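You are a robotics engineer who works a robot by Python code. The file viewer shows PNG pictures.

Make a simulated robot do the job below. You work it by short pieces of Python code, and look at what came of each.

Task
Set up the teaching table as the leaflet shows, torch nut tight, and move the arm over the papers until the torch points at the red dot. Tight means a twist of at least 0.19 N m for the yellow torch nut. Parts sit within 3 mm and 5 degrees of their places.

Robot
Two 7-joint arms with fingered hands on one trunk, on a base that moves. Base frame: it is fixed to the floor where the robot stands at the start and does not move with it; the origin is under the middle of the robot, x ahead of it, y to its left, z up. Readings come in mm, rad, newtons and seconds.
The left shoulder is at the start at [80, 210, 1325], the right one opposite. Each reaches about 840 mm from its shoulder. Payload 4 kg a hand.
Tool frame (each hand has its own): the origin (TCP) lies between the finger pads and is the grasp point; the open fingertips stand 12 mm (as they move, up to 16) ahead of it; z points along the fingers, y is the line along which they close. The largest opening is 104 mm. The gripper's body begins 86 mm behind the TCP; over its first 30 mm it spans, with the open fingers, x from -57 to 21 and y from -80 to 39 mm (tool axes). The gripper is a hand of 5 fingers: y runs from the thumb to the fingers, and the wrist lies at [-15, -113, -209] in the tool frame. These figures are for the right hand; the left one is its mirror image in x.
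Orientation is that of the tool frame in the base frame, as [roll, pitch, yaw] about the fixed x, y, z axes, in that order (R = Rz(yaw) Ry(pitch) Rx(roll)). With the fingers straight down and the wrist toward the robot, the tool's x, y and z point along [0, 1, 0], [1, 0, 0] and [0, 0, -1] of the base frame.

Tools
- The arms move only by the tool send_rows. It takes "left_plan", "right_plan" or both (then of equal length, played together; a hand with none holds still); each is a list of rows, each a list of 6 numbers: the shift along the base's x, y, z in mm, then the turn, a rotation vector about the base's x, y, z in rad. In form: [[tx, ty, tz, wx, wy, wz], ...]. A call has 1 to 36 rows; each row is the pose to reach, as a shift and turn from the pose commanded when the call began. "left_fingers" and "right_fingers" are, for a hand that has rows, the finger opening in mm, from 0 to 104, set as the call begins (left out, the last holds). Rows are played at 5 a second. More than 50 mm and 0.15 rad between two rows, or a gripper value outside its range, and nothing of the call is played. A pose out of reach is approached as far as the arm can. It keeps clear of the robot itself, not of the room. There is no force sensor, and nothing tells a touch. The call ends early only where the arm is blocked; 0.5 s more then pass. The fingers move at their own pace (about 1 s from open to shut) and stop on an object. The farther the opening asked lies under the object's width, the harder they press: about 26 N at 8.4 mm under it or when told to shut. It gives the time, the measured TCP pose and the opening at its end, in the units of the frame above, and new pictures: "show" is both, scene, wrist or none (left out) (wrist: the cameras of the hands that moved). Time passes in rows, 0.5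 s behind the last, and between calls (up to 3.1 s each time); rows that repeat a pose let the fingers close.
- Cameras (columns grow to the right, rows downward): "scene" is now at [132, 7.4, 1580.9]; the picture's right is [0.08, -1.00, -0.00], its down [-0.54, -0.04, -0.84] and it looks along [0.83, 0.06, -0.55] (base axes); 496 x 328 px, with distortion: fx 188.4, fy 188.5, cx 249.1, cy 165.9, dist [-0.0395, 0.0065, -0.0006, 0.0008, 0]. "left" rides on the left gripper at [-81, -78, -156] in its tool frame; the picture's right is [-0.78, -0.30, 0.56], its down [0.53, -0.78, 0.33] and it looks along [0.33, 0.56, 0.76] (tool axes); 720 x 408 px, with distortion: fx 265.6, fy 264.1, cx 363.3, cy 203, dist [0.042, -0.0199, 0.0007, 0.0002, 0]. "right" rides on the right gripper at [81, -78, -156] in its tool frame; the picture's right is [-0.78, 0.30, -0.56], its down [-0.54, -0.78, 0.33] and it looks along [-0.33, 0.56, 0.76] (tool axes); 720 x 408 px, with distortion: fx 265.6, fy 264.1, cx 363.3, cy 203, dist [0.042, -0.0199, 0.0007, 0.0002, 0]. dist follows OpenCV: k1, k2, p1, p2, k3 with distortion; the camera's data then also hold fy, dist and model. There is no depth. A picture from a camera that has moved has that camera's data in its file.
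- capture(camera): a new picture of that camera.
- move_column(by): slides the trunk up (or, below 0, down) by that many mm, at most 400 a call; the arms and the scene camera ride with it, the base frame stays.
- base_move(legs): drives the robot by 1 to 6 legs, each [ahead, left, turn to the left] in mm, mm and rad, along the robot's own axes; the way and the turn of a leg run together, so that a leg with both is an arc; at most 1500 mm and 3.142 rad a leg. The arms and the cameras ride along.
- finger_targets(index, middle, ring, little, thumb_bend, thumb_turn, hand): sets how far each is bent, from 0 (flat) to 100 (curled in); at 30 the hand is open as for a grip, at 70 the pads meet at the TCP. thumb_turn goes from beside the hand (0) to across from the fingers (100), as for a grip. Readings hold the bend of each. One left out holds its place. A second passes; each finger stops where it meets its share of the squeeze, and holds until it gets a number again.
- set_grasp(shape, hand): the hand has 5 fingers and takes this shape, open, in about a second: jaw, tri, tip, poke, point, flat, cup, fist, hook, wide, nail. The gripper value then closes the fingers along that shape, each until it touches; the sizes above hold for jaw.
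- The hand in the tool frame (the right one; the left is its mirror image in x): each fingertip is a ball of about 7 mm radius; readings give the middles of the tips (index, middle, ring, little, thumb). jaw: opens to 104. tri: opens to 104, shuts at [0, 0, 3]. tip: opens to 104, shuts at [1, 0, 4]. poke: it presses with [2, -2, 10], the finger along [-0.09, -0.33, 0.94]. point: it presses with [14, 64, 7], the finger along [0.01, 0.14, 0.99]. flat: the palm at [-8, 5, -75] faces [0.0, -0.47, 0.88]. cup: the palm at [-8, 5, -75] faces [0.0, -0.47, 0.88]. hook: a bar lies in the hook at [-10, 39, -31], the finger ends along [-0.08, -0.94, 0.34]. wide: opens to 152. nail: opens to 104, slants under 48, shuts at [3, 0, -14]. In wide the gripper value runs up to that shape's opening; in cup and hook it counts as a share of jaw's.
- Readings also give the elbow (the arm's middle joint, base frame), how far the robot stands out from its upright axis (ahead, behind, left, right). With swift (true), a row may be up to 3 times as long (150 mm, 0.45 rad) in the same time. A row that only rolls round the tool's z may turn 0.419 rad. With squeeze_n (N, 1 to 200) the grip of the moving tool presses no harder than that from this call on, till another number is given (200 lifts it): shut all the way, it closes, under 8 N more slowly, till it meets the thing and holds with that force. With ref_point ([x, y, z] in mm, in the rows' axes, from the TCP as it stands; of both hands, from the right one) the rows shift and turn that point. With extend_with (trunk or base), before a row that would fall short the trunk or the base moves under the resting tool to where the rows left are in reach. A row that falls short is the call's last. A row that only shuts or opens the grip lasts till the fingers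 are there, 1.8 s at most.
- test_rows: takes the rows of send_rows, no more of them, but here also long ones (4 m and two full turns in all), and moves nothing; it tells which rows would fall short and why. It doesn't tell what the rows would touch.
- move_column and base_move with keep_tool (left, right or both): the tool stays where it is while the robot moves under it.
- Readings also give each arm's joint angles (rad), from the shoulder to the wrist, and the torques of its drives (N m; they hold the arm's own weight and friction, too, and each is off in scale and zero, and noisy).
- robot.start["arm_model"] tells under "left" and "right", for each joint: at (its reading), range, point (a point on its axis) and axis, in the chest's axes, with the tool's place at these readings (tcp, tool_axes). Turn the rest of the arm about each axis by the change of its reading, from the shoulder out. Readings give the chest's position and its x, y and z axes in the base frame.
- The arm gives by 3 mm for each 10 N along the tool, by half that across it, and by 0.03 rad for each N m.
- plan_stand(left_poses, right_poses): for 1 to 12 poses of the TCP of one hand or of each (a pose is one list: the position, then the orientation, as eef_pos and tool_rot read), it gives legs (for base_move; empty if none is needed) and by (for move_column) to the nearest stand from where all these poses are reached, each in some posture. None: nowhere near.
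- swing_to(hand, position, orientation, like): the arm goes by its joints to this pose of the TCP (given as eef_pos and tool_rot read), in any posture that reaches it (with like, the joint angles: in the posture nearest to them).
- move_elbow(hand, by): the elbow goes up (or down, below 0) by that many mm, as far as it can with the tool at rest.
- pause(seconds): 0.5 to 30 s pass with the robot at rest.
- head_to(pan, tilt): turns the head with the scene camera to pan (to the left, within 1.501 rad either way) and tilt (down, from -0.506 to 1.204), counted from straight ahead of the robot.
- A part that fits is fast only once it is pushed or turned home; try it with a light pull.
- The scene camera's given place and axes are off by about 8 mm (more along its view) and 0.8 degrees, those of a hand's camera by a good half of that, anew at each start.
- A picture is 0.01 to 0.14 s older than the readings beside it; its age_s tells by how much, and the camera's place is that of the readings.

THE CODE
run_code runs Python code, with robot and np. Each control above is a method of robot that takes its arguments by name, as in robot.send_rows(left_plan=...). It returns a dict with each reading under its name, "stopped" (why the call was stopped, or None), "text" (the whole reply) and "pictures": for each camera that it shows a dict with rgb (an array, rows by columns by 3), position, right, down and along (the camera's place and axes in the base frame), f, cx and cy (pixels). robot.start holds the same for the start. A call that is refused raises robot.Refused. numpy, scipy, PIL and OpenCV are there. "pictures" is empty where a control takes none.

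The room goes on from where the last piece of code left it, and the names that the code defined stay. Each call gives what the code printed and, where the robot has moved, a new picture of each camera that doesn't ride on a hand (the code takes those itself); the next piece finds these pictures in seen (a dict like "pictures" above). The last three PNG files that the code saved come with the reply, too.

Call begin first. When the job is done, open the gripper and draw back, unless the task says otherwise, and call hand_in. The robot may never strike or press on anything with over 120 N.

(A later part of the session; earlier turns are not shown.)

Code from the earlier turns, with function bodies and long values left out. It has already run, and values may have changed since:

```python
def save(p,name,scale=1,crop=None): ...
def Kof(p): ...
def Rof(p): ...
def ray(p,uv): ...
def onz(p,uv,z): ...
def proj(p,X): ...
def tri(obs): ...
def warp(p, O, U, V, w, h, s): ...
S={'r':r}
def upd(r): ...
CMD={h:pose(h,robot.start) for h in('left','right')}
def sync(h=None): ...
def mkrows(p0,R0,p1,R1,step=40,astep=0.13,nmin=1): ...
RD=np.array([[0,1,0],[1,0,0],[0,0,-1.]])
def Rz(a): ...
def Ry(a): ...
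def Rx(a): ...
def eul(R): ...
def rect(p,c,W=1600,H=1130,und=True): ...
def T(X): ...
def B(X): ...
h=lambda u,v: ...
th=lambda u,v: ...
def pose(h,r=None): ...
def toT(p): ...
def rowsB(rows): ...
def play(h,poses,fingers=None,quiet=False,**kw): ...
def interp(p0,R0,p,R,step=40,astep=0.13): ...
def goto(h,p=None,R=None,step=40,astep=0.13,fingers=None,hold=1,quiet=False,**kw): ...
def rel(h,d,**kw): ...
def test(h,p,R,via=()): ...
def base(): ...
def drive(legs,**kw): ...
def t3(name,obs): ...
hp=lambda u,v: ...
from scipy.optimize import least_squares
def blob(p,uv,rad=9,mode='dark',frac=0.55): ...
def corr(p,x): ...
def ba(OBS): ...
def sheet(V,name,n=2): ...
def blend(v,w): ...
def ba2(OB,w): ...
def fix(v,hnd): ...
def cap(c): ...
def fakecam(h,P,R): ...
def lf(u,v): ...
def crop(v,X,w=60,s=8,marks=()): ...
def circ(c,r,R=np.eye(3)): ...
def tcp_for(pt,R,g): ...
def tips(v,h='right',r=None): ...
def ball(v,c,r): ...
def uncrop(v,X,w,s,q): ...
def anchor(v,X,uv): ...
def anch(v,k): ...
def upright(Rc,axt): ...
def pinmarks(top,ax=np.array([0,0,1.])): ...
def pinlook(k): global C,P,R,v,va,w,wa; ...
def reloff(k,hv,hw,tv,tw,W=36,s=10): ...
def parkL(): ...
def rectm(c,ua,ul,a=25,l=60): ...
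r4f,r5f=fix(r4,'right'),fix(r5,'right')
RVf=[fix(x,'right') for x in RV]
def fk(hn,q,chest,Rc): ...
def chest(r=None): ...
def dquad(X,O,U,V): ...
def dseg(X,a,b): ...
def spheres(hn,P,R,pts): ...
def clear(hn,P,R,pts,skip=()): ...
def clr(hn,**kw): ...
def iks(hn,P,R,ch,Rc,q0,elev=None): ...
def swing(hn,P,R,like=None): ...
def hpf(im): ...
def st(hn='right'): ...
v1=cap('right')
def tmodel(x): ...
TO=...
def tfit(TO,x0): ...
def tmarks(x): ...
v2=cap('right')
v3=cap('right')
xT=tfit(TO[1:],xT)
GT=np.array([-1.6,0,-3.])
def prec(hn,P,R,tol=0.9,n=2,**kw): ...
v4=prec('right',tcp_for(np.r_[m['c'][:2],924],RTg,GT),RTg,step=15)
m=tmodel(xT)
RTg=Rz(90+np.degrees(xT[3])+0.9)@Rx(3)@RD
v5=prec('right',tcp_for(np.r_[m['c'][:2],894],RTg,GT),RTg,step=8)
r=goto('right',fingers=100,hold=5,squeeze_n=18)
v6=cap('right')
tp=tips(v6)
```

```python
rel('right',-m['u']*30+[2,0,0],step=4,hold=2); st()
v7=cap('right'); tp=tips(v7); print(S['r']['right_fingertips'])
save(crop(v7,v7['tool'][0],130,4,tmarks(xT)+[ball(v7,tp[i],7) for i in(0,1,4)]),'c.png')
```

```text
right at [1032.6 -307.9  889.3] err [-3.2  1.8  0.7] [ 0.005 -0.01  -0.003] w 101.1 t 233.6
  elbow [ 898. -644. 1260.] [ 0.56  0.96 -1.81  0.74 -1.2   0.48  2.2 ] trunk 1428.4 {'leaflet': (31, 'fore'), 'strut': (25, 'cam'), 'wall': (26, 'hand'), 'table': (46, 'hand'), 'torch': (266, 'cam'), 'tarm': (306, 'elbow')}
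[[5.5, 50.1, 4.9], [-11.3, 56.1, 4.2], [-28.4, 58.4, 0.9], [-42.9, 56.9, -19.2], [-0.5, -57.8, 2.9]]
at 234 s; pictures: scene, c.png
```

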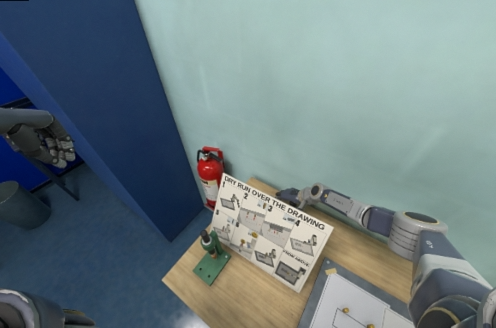

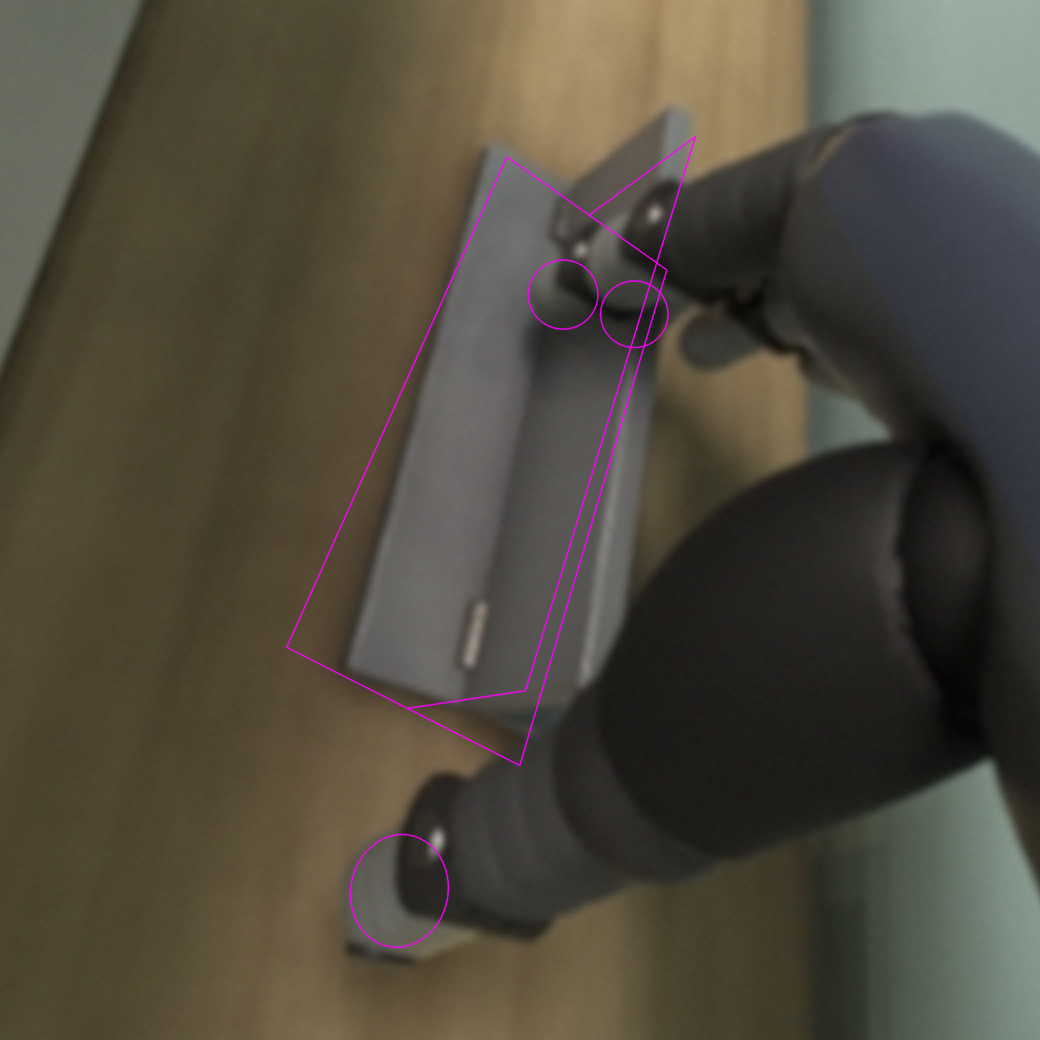

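```python
r=upd(robot.finger_targets(index=55,hand='right')); print(r['right_fingertips'],r['right_bend'])
v8=cap('right'); c1=crop(v8,v8['tool'][0],130,3,tmarks(xT))
rel('right',(2,0,8),step=3,hold=2); print(S['r']['right_fingertips'])
v9=cap('right'); c2=crop(v9,v8['tool'][0],130,3,tmarks(xT))
save(np.hstack([c1,c2]),'c.png')
```

```text
[[6.9, 26.5, 5.8], [-9.1, 53.8, 3.8], [-28.4, 58.4, 0.9], [-42.9, 56.9, -19.2], [-0.5, -57.8, 2.9]] [53.0, 34.0, 31.0, 31.0, 33.0, 97.0]
right at [1033. -310.  898.] err [-4.8 -0.3  1.4] [ 0.002 -0.007 -0.003] w 64.0 t 236.6
[[7.0, 21.0, 6.2], [-9.1, 53.8, 3.8], [-28.4, 58.4, 0.9], [-42.9, 56.9, -19.2], [-0.5, -57.8, 2.9]]
at 237 s; pictures: scene, c.png
```

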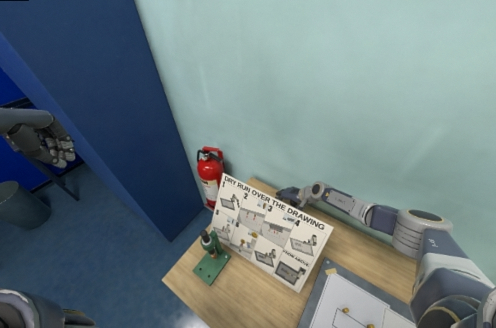

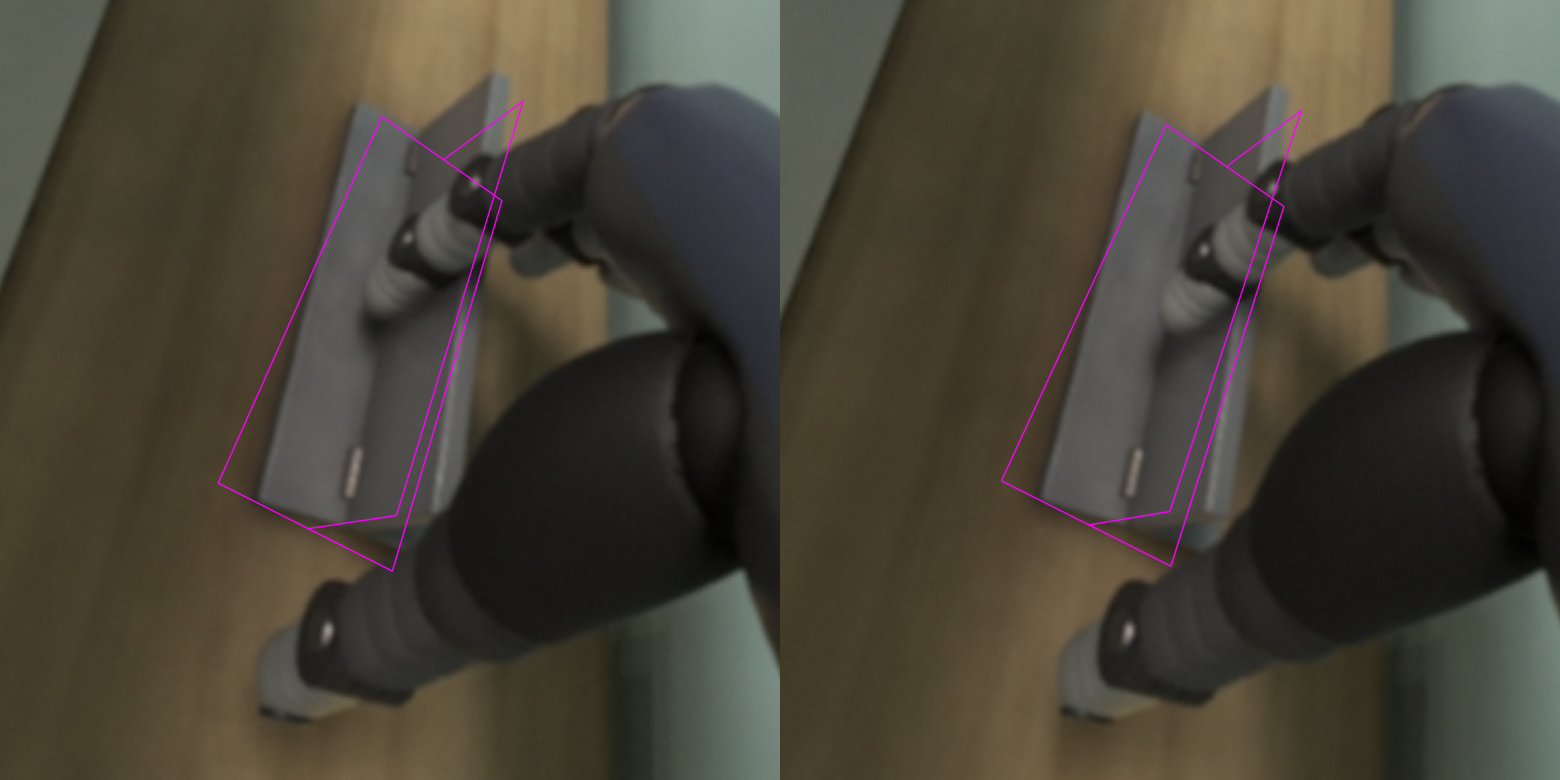

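```python
rel('right',(3,0,14),step=4,hold=1,quiet=True)
goto('right',(1042,-305,923),Rz(84)@Rx(3)@RD,step=6,astep=0.04,hold=1); st()
r=goto('right',fingers=142,hold=5); print(r['right_fingertips'],r['right_shape'])
v10=cap('right'); save(v10,'r.png',2)
```

```text
right at [1037.3 -304.9  923.6] err [-4.7  0.1  0.6] [ 0.001 -0.005 -0.003] w 63.9 t 239.2
  elbow [ 908. -648. 1271.] [ 0.59  1.02 -1.78  0.8  -1.22  0.59  2.18] trunk 1426.1 {'leaflet': (29, 'cam'), 'strut': (44, 'cam'), 'wall': (24, 'wrist'), 'table': (80, 'hand'), 'torch': (276, 'cam'), 'tarm': (306, 'elbow')}
right at [1037.3 -304.8  923.6] err [-4.7  0.2  0.6] [ 0.001 -0.006 -0.004] w 142.8 t 241.2
[[6.2, 77.7, -9.7], [-11.5, 77.9, -9.5], [-27.8, 78.4, -12.0], [-44.4, 73.8, -33.2], [0.5, -78.5, -9.5]] wide
at 241 s; pictures: scene, r.png
```

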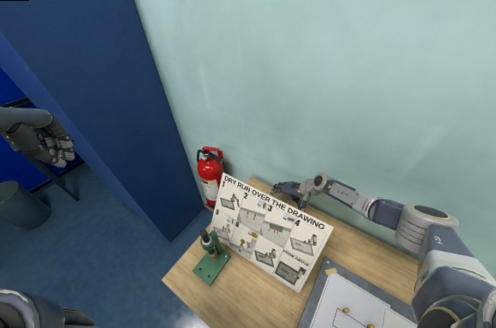

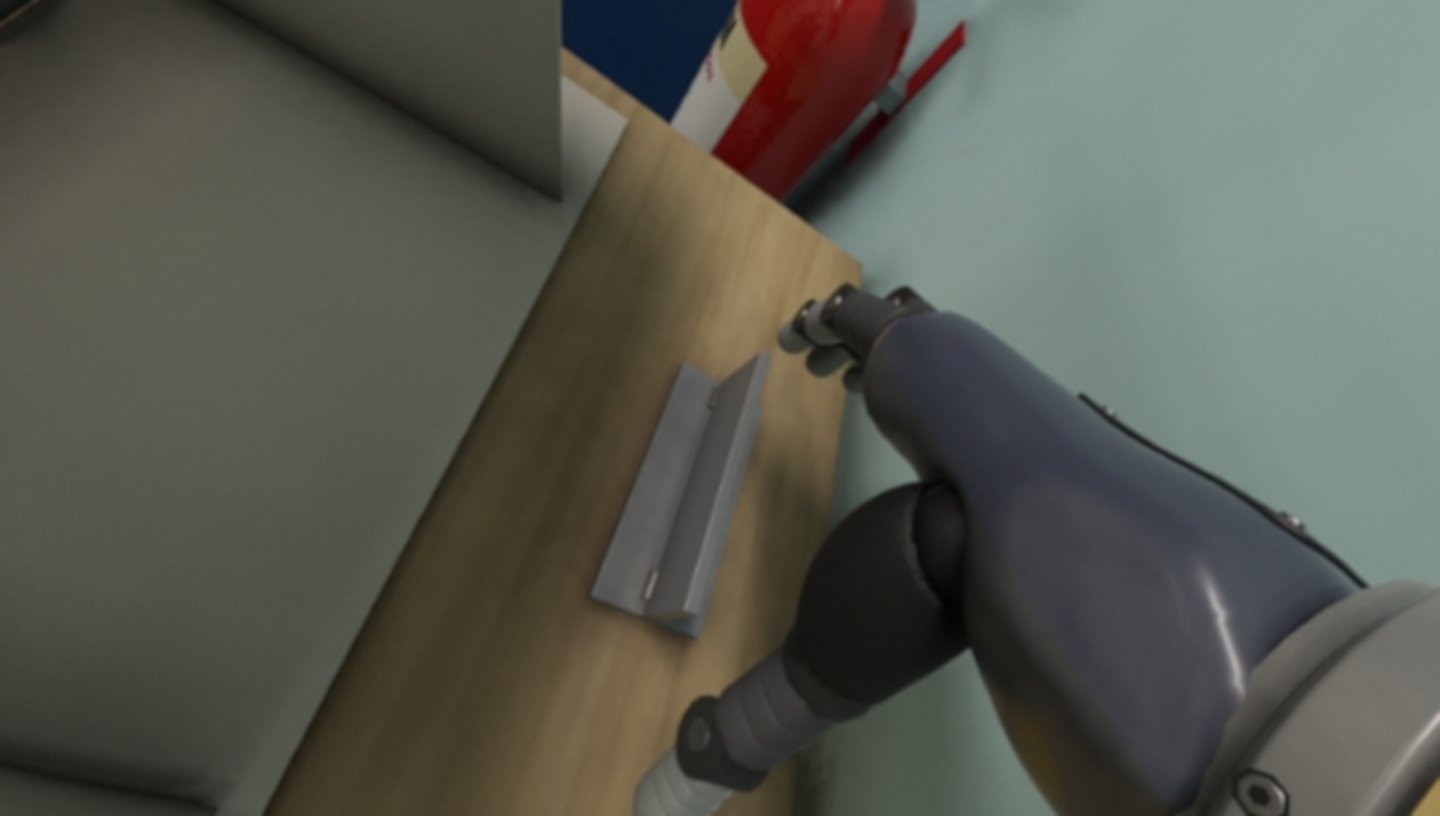

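```python
def tfit1(TO,x0,free=(0,1,2,3)):
    x0=np.array(x0,float); free=list(free)
    def mk(y): x=x0.copy(); x[free]=y; return x
    s=least_squares(lambda y:np.concatenate([proj(v,tmodel(mk(y))[k])[0]-hp(*uv) for v,d in TO for k,uv in d.items()]),x0[free],x_scale=np.array([1,1,1,.01,1,1,1])[free]); x=mk(s.x); print(x,np.degrees(x[3]),s.fun.round(1)); return x
ob=[(v10,dict(nf=(590,596),nb=(699,636),ff=(683,362),wn=(692,612),wf=(765,353)))]
xT=tfit1(ob,[1040,-281,866,-.05,120,49.5,39],(0,1,2,3))
xT=tfit1(ob,xT,(0,1,2,3,5,6)); m=tmodel(xT)
RTg=Rz(90+np.degrees(xT[3])-2.6)@Rx(2)@RD
GT=np.array([2.7,0,-3.])
print(RTg@np.array([5.7,67,0])-RTg@np.array([-0.3,-67,0]),m['u']*134)
v4=prec('right',tcp_for(np.r_[m['c'][:2],924],RTg,GT),RTg,step=10); st()
v5=prec('right',tcp_for(np.r_[m['c'][:2],893],RTg,GT),RTg,step=8); st()
tp=tips(v5); print(np.array([((t-m['c'])@m['f'],(t-m['c'])@m['u'],t[2]) for t in tp]))
save(crop(v5,m['c']+[0,0,20],130,4,tmarks(xT)+[ball(v5,tp[i],7) for i in(0,1,4)]),'c.png')
```

```text
[1041.562 -275.877  864.717   -0.048  120.      49.5     39.   ] -2.745598715194113 [ 0.7 -0.2 -0.3  0.8 -0.1 -0.1 -0.1 -0.3 -0.1 -0.1]
[1041.708 -275.806  864.378   -0.048  120.      49.91    39.205] -2.7644485165277524 [ 0.5 -0.3 -0.2  0.8 -0.3 -0.1 -0.  -0.3 -0.  -0. ]
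[  6.558 133.974   0.209] [  6.463 133.844   0.   ]
right at [1044.9 -275.6  921.8] err [-2.6  0.6  1.4] [ 0.003 -0.002 -0.005] w 142.8 t 242.3
  prec err [ 0.1 -0.6  0.7]
  elbow [ 906. -616. 1271.] [ 0.46  1.02 -1.72  0.67 -1.18  0.6   2.13] trunk 1426.1 {'leaflet': (36, 'cam'), 'strut': (47, 'cam'), 'wall': (19, 'wrist'), 'table': (77, 'hand'), 'torch': (264, 'cam'), 'tarm': (334, 'elbow')}
right at [1041.3 -275.1  890. ] err [-5.   1.4  1.2] [ 0.003 -0.002 -0.005] w 142.8 t 243.7
  prec err [ 0.5 -0.4 -0.8]
  elbow [ 892. -594. 1252.] [ 0.37  0.95 -1.63  0.5  -1.11  0.61  1.97] trunk 1426.1 {'leaflet': (31, 'fore'), 'strut': (41, 'cam'), 'wall': (18, 'wrist'), 'table': (46, 'hand'), 'torch': (265, 'cam'), 'tarm': (348, 'elbow')}
[[  1.096  77.339 899.395]
 [ 18.768  76.672 898.622]
 [ 35.145  76.358 900.595]
 [ 52.172  70.82  921.225]
 [ -0.902 -78.949 898.299]]
at 244 s; pictures: scene, c.png
```

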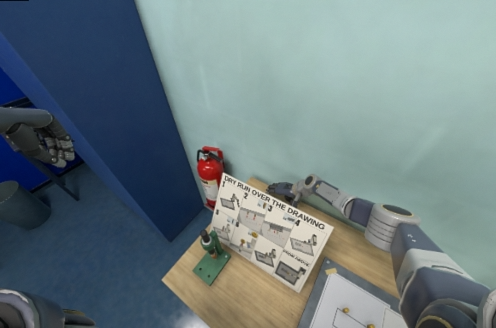

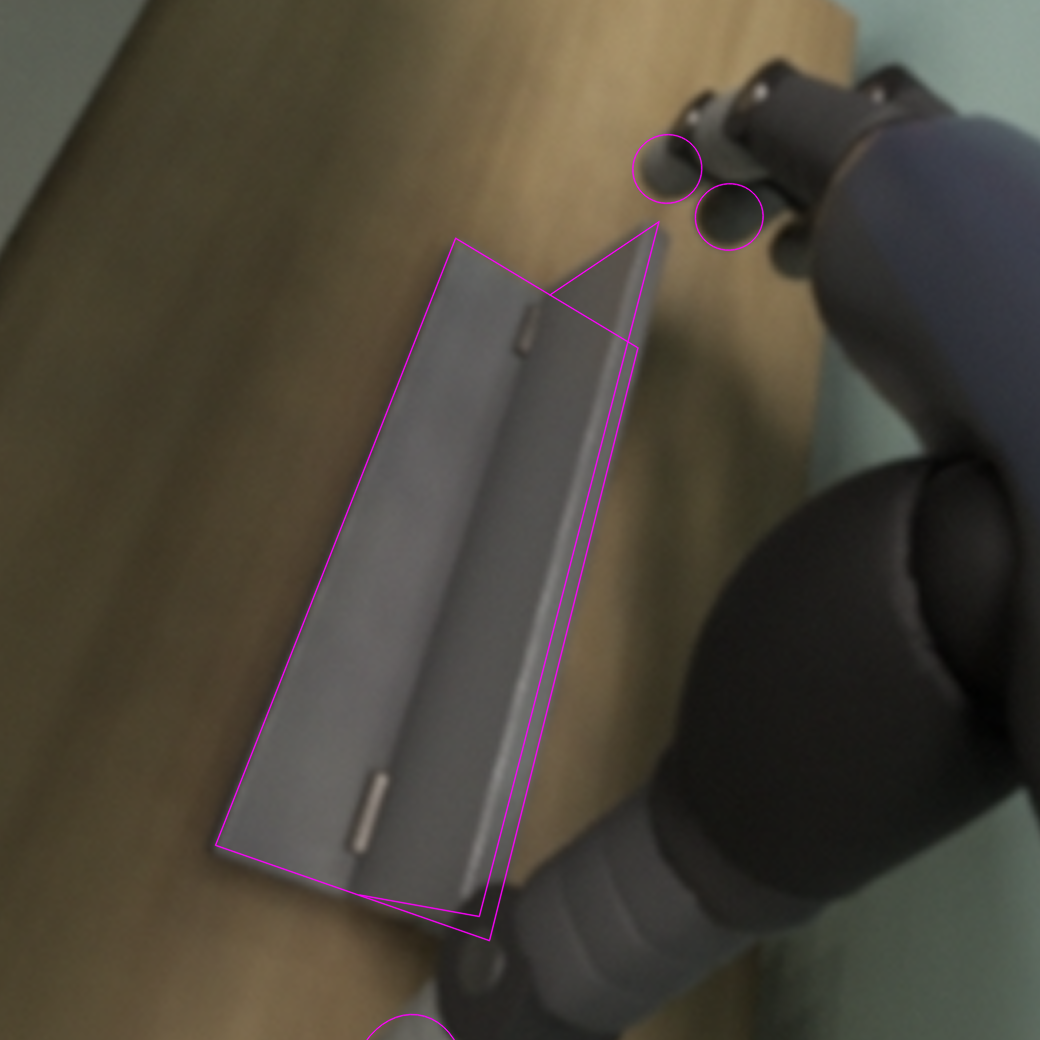

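```python
rel('right',(-0.4,0,-1),hold=1,quiet=True)
r=goto('right',fingers=124,hold=3,squeeze_n=7); print(r['right_fingertips'])
r=goto('right',fingers=108,hold=6,squeeze_n=10); print(r['right_fingertips'])
v6=cap('right'); tp=tips(v6); print(np.array([((t-m['c'])@m['f'],(t-m['c'])@m['u'],t[2]) for t in tp]))
save(crop(v6,m['c']+[0,0,20],130,4,tmarks(xT)+[ball(v6,tp[i],7) for i in(0,1,4)]),'c.png')
```

```text
right at [1043.5 -276.3  888.5] err [-5.   0.4  0.4] [ 0.005 -0.002 -0.005] w 124.0 t 247.3
[[5.5, 68.6, -3.0], [-11.1, 67.8, -2.0], [-28.5, 62.7, -0.3], [-44.3, 59.8, -20.8], [-0.4, -68.7, -4.7]]
right at [1044.8 -276.   889.5] err [-3.7  0.7  1.4] [ 0.001 -0.004 -0.005] w 118.2 t 249.1
[[5.5, 68.6, -3.0], [-10.9, 63.0, 0.1], [-27.8, 62.4, -0.8], [-43.9, 58.7, -21.0], [-0.2, -64.6, -0.5]]
[[  0.447  67.904 892.113]
 [ 16.44   61.504 888.482]
 [ 33.31   60.062 888.839]
 [ 49.843  55.508 908.508]
 [ -0.575 -65.407 889.259]]
at 249 s; pictures: scene, c.png
```

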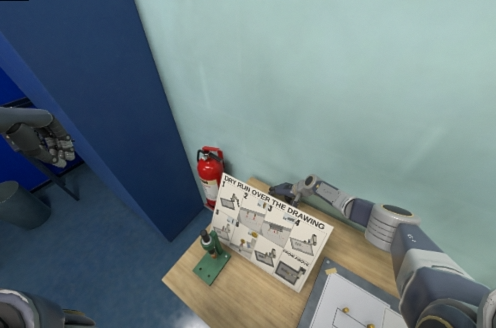

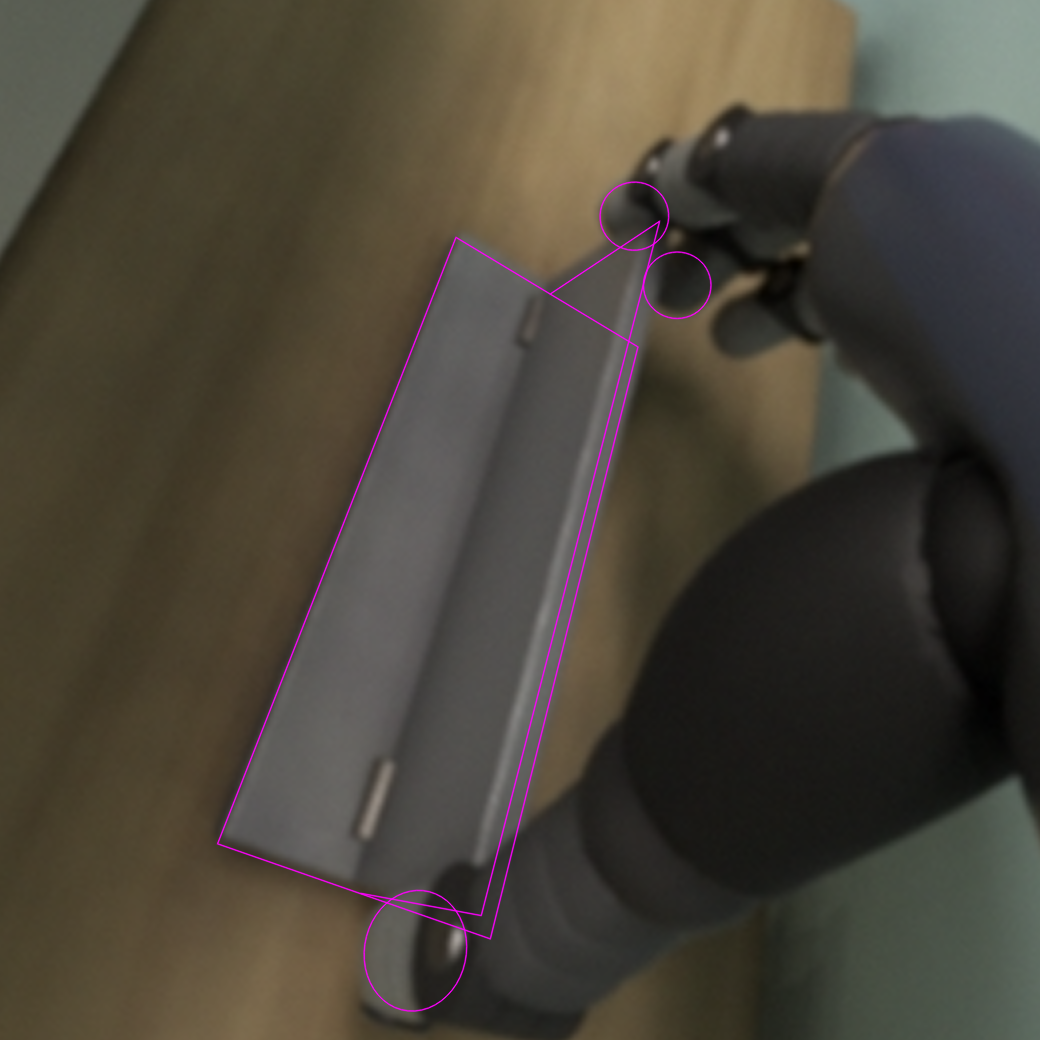

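```python
c0=crop(v6,v6['tool'][0],130,3)
r=rel('right',(0,0,7),step=2,hold=5,fingers=104,squeeze_n=13); print(r['right_fingertips'])
v7=cap('right'); c1=crop(v7,v7['tool'][0],130,3)
save(np.hstack([c0,c1]),'c.png')
```

```text
right at [1044.6 -277.5  895.8] err [-3.9 -0.8  0.7] [ 0.006 -0.004 -0.005] w 116.8 t 251.0
[[7.3, 68.6, -2.8], [-11.6, 62.2, 1.7], [-27.8, 62.4, -0.8], [-43.9, 58.7, -21.0], [1.2, -60.5, -0.9]]
at 251 s; pictures: scene, c.png
```

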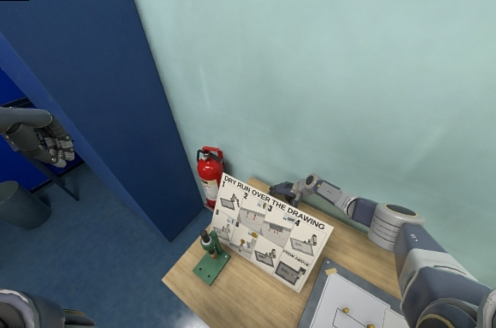

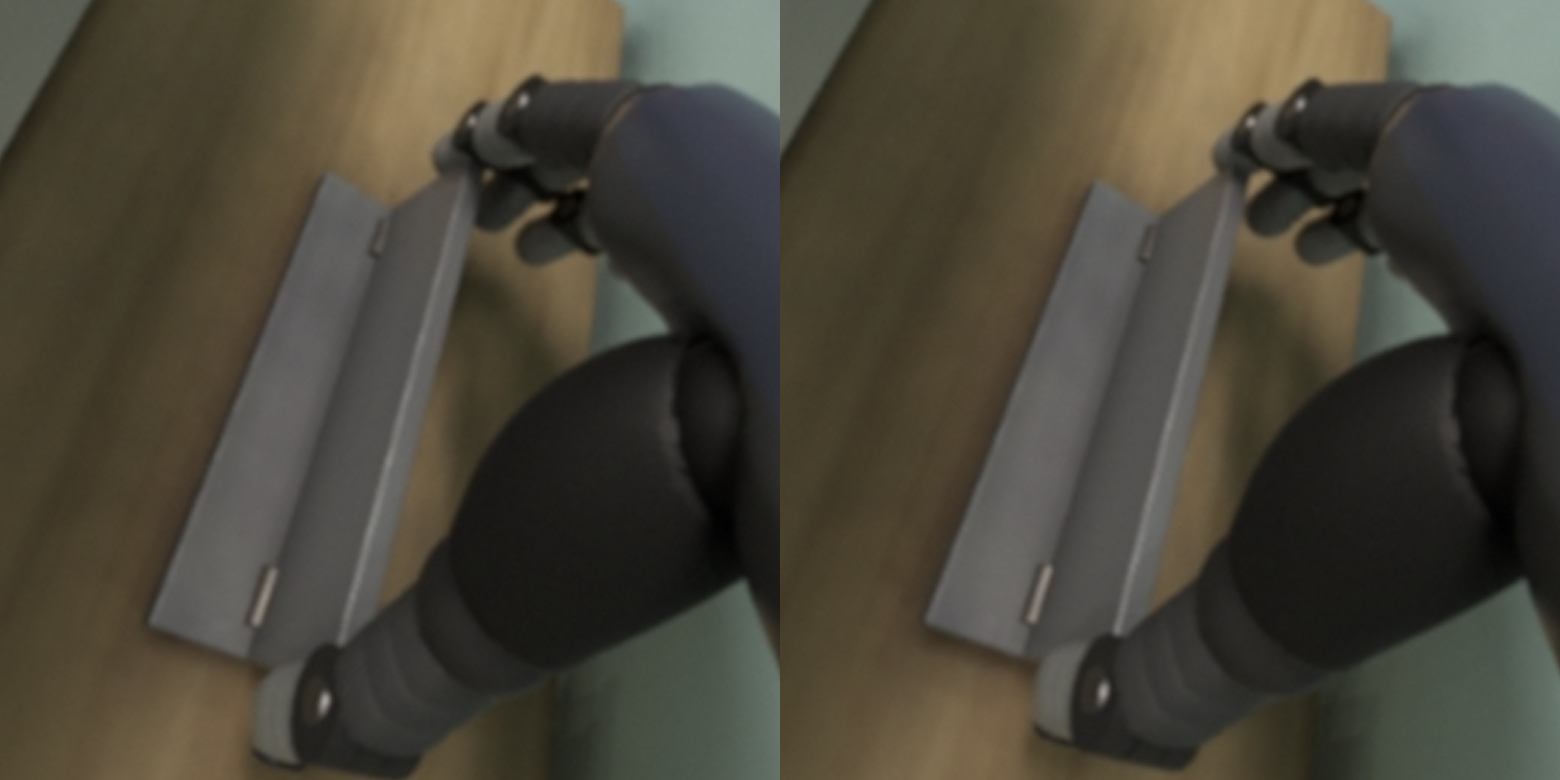

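```python
r=rel('right',(0,0,6),step=2,hold=6); print(r['right_fingertips'])
v8=cap('right'); c2=crop(v8,v8['tool'][0],130,3)
save(np.hstack([c1,c2]),'c.png'); print(np.abs(v8['rgb'].astype(int)-v7['rgb'])[170:330,300:400].mean())
```

```text
right at [1045.1 -275.6  907.7] err [-3.5  1.1  6.6] [ 0.024 -0.007 -0.006] w 106.0 t 253.3
[[6.6, 63.2, 0.6], [-10.8, 55.7, 2.5], [-26.6, 55.6, -0.3], [-43.4, 54.6, -18.6], [-0.7, -55.8, 1.2]]
8.677895833333332
at 253 s; pictures: scene, c.png
```

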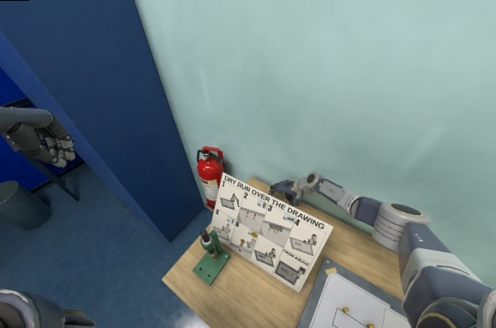

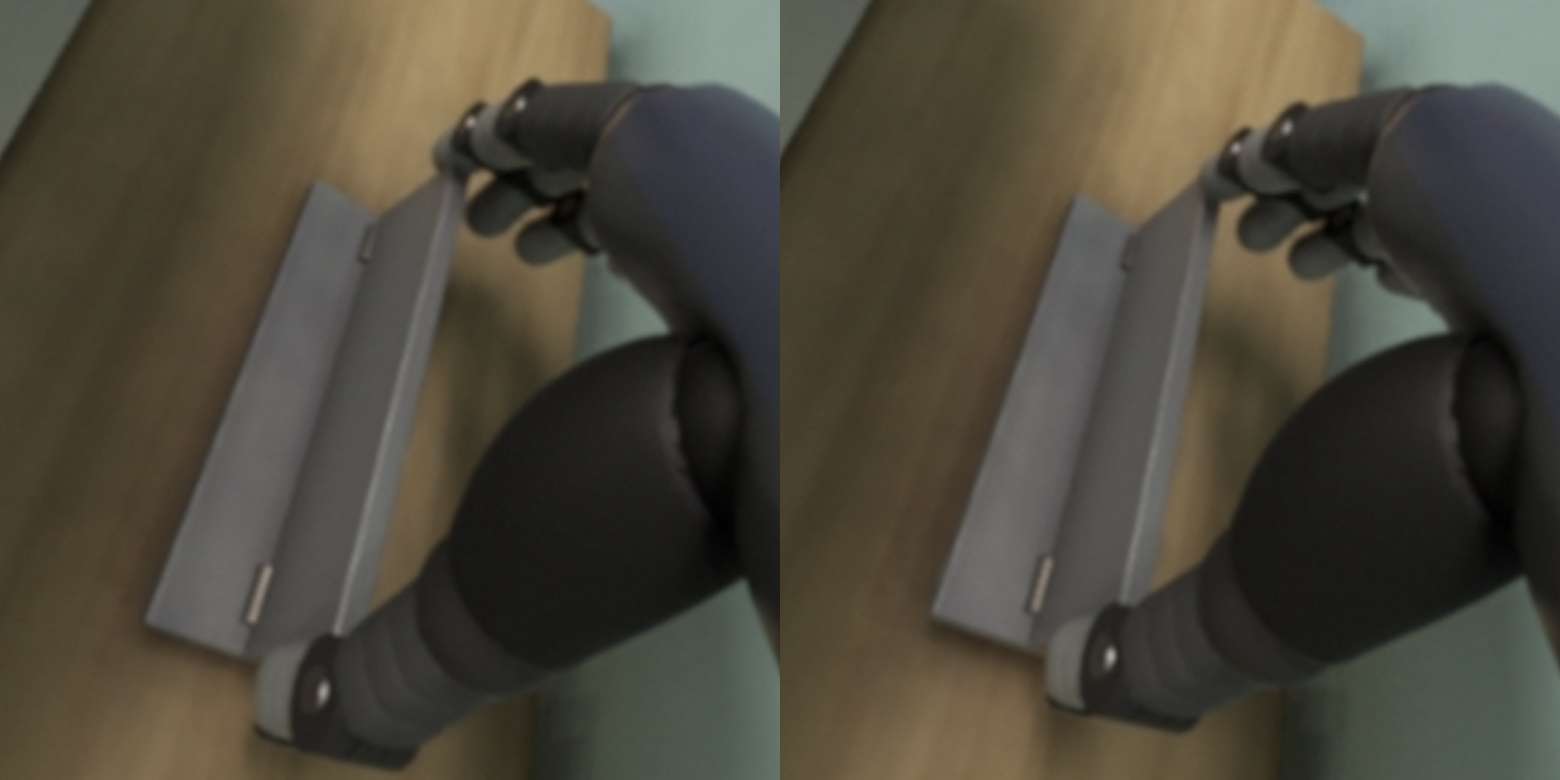

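```python
r=goto('right',fingers=142,hold=5); print(r['right_fingertips'])
rel('right',(0,0,22),step=6,hold=2); st()
v10=cap('right'); save(v10,'r.png',2); save(crop(v10,m['c']+[0,0,20],130,4,tmarks(xT)),'c.png')
```

```text
right at [1043.9 -275.5  902.1] err [-4.6  1.2  1. ] [ 0.003 -0.002 -0.005] w 142.6 t 255.2
[[5.7, 78.0, -10.0], [-10.9, 77.1, -8.9], [-27.8, 78.9, -12.5], [-43.5, 70.9, -30.9], [1.3, -79.1, -10.6]]
right at [1043.6 -276.7  922. ] err [-4.9  0.1 -1.1] [ 0.003 -0.002 -0.005] w 142.6 t 256.5
  elbow [ 909. -612. 1275.] [ 0.47  1.02 -1.73  0.68 -1.18  0.6   2.14] trunk 1427.9 {'leaflet': (34, 'cam'), 'strut': (49, 'cam'), 'wall': (19, 'wrist'), 'table': (80, 'hand'), 'torch': (265, 'cam'), 'tarm': (333, 'elbow')}
at 257 s; pictures: scene, r.png, c.png
```

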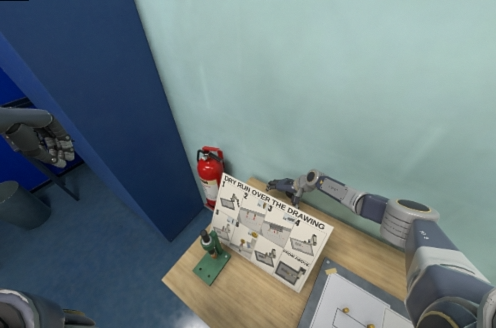

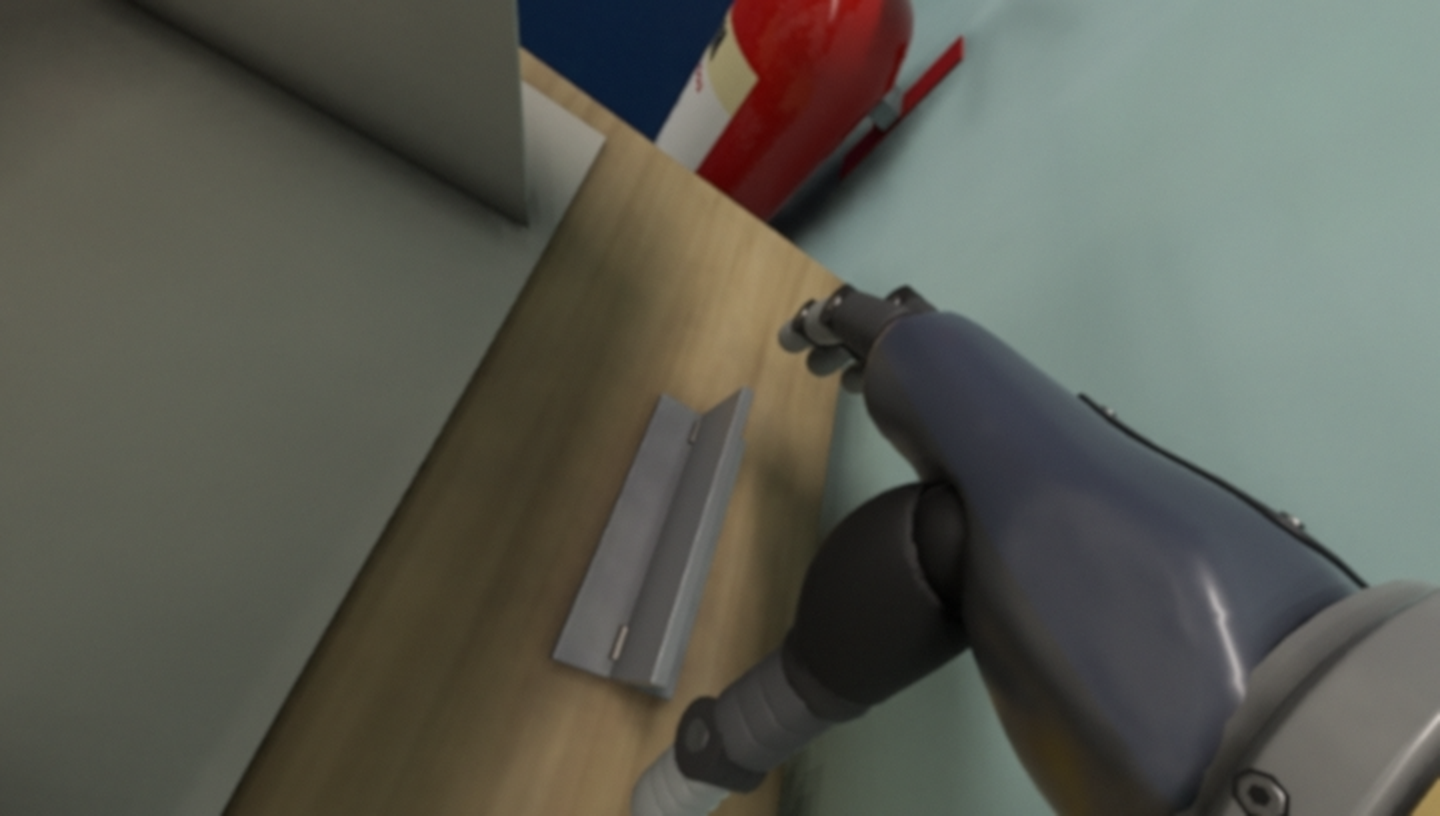

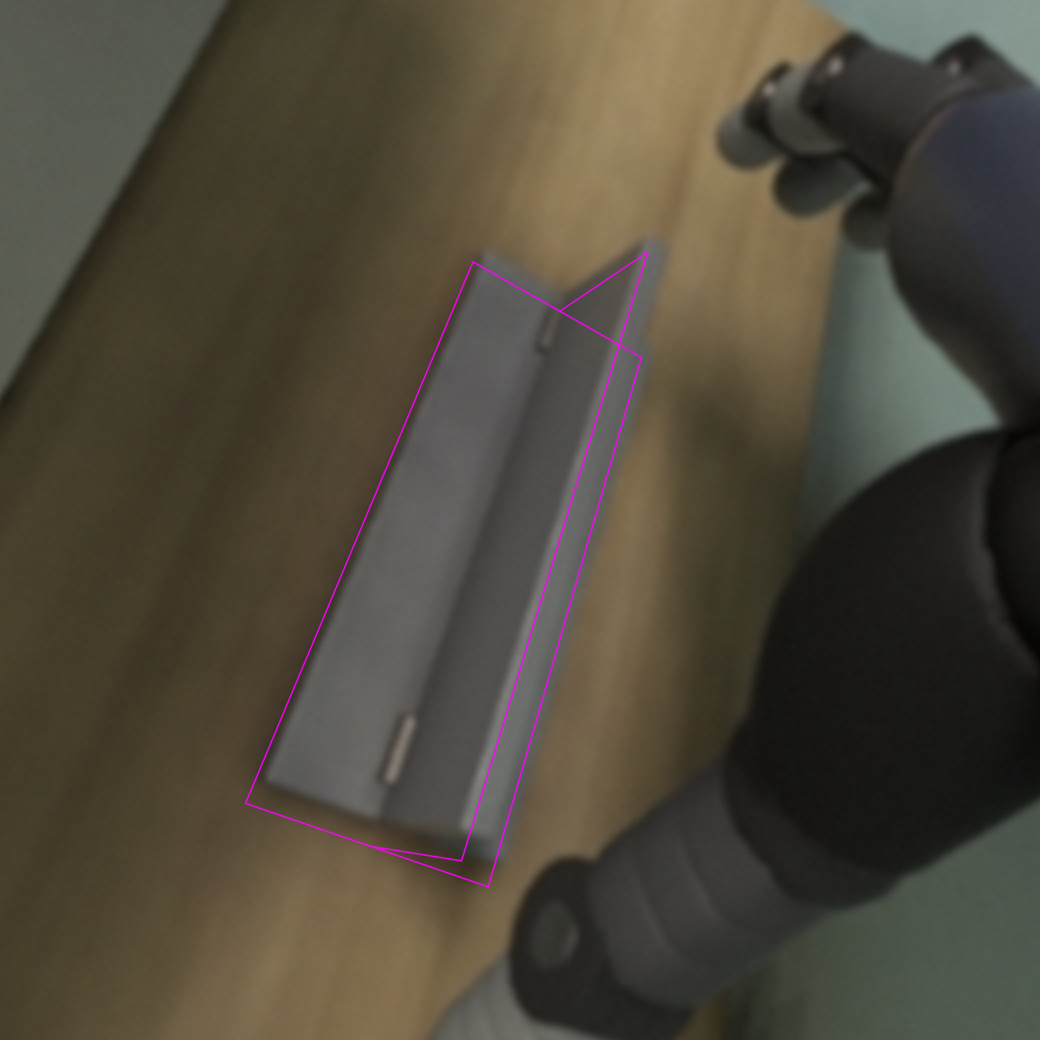

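```python
ob=[(v10,dict(nf=(553,655),nb=(670,698),ff=(662,395),wn=(658,683),wf=(747,388)))]
xT=tfit1(ob,xT,(0,1,2,3)); m=tmodel(xT)
RN=Rz(85)@Rx(0)@RD
for P in[(1048,-340,924),(1050,-400,926),(1052,-450,930)]:
    r=goto('right',P,Rz(86)@Rx(2)@RD,hold=1,step=15,quiet=True); st()
r=upd(robot.set_grasp(shape='tri',hand='right'))
r=goto('right',(1056,-450,935),RN,fingers=76,hold=3,squeeze_n=200); print(r['right_fingertips']); st()
v11=cap('right')
nut=t3('nut',[(r5f,hp(336,270)),(v1,hp(715,286)),(v2,hp(729,422)),(RVf[3],(131,39))])
mk=[circ(nut,11),circ(nut,25),circ(nut-[0,0,22],25)]
save(np.hstack([crop(x,nut,50,7,mk) for x in(v2,v11)]),'c.png')
```

```text
[1044.123 -270.959  862.31    -0.05   120.      49.91    39.205] -2.857082676527113 [-0.3  0.4 -0.  -0.1 -0.2 -0.4  0.2 -0.4  0.3  0.5]
  elbow [ 901. -675. 1274.] [ 0.69  1.02 -1.79  0.85 -1.22  0.62  2.09] trunk 1427.9 {'leaflet': (35, 'cam'), 'strut': (51, 'cam'), 'wall': (16, 'wrist'), 'table': (83, 'hand'), 'torch': (305, 'cam'), 'tarm': (283, 'elbow')}
  elbow [ 892. -724. 1276.] [ 0.88  1.02 -1.83  0.95 -1.22  0.67  2.  ] trunk 1427.9 {'leaflet': (36, 'cam'), 'strut': (72, 'cam'), 'wall': (13, 'wrist'), 'table': (85, 'hand'), 'torch': (349, 'cam'), 'tarm': (247, 'elbow')}
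  elbow [ 875. -759. 1279.] [ 1.04  1.03 -1.86  1.01 -1.21  0.72  1.92] trunk 1426.8 {'leaflet': (42, 'cam'), 'strut': (111, 'cam'), 'wall': (10, 'wrist'), 'table': (88, 'hand'), 'torch': (376, 'hand'), 'tarm': (223, 'elbow')}
right at [1052.4 -448.4  937. ] err [-3.6  1.6  2. ] [ 0.003 -0.009 -0.004] w 76.8 t 263.1
[[9.0, 45.1, 3.8], [-9.3, 44.8, 3.9], [-25.2, -6.8, -54.9], [-36.4, -8.4, -61.8], [0.2, -45.1, 3.1]]
  elbow [ 873. -764. 1282.] [ 1.06  1.05 -1.88  1.06 -1.24  0.67  1.97] trunk 1426.7 {'leaflet': (37, 'cam'), 'strut': (107, 'cam'), 'wall': (14, 'hand'), 'table': (93, 'hand'), 'torch': (379, 'hand'), 'tarm': (222, 'elbow')}
nut [1056.  -415.5  885.5] [0.76, 0.24, 0.15, 0.84]
at 263 s; pictures: scene, c.png
```

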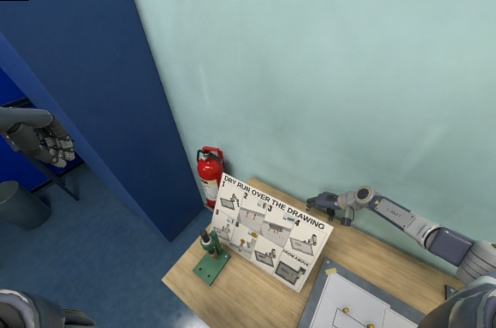

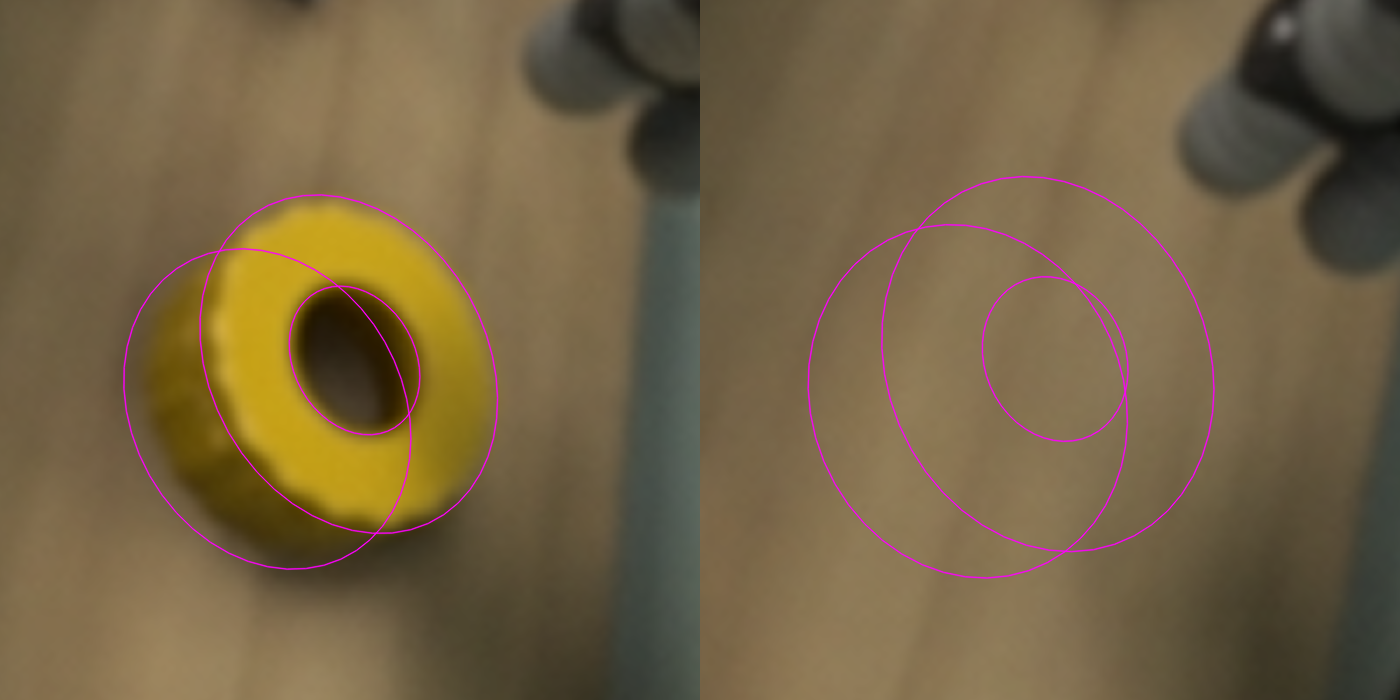

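```python
save(v11,'r.png',2)
s=cap('scene'); save(s,'s.png',5,(230,150,480,328))
for n,x in dict(v3=v3,v10=v10,v11=v11).items(): print(n,proj(x,nut))
```

```text
v3 [[321.497 384.554]]
v10 [[294.871 520.955]]
v11 [[346.485 234.614]]
at 263 s; pictures: r.png, s.png
```

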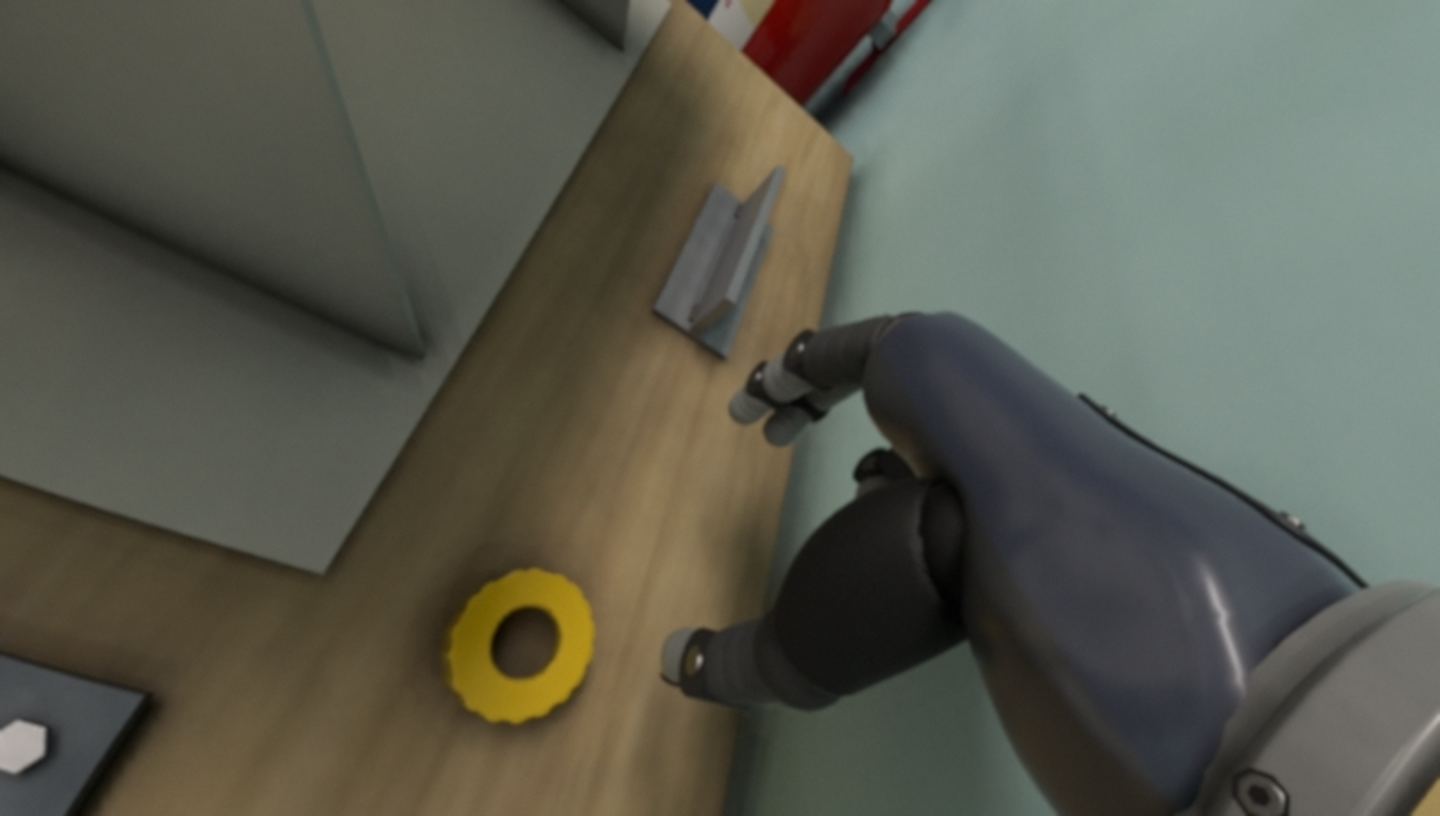

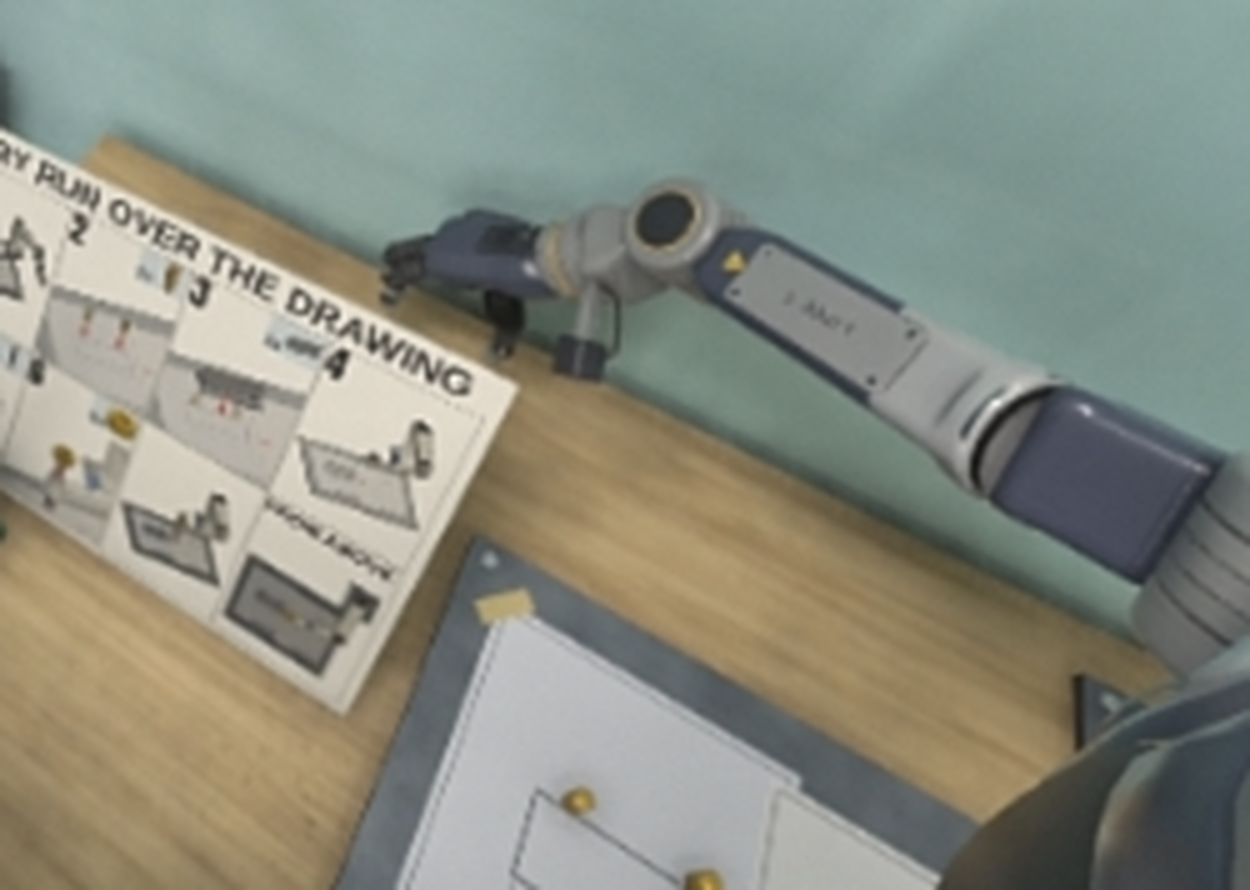

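```python
print('nut',onz(v11,hp(525,642),883))
print('flap corner',onz(v11,hp(324,574),862),'was 948,-496; v2:',onz(v2,hp(424,541),862))
print('board corner',onz(v11,hp(148,693),871),onz(v2,hp(293,656),871))
print('T nf',onz(v11,hp(654,310),865),m['nf'])
n2=onz(v11,hp(525,642),883)
for n,x in dict(v2=v2,v3=v3,v4=v4,v9=v9,v10=v10).items(): print(n,proj(x,nut),proj(x,n2))
save(np.vstack([v3['rgb'][250:],v9['rgb'][250:]]),'c.png',2)
```

```text
nut [1014.639 -500.95   883.   ]
flap corner [ 950.012 -497.446  862.   ] was 948,-496; v2: [ 950.512 -496.679  862.   ]
board corner [ 930.157 -536.923  871.   ] [ 929.21  -537.005  871.   ]
T nf [1016.1   -330.756  865.   ] [1016.209 -329.64   862.31 ]
v2 [[364.347 210.866]] [[303.863 292.182]]
v3 [[321.497 384.554]] [[178.904 570.964]]
v4 [[292.952 524.064]] [[-1000. -1000.]]
v9 [[367.794 455.652]] [[-1000. -1000.]]
v10 [[294.871 520.955]] [[-1000. -1000.]]
at 263 s; pictures: c.png
```

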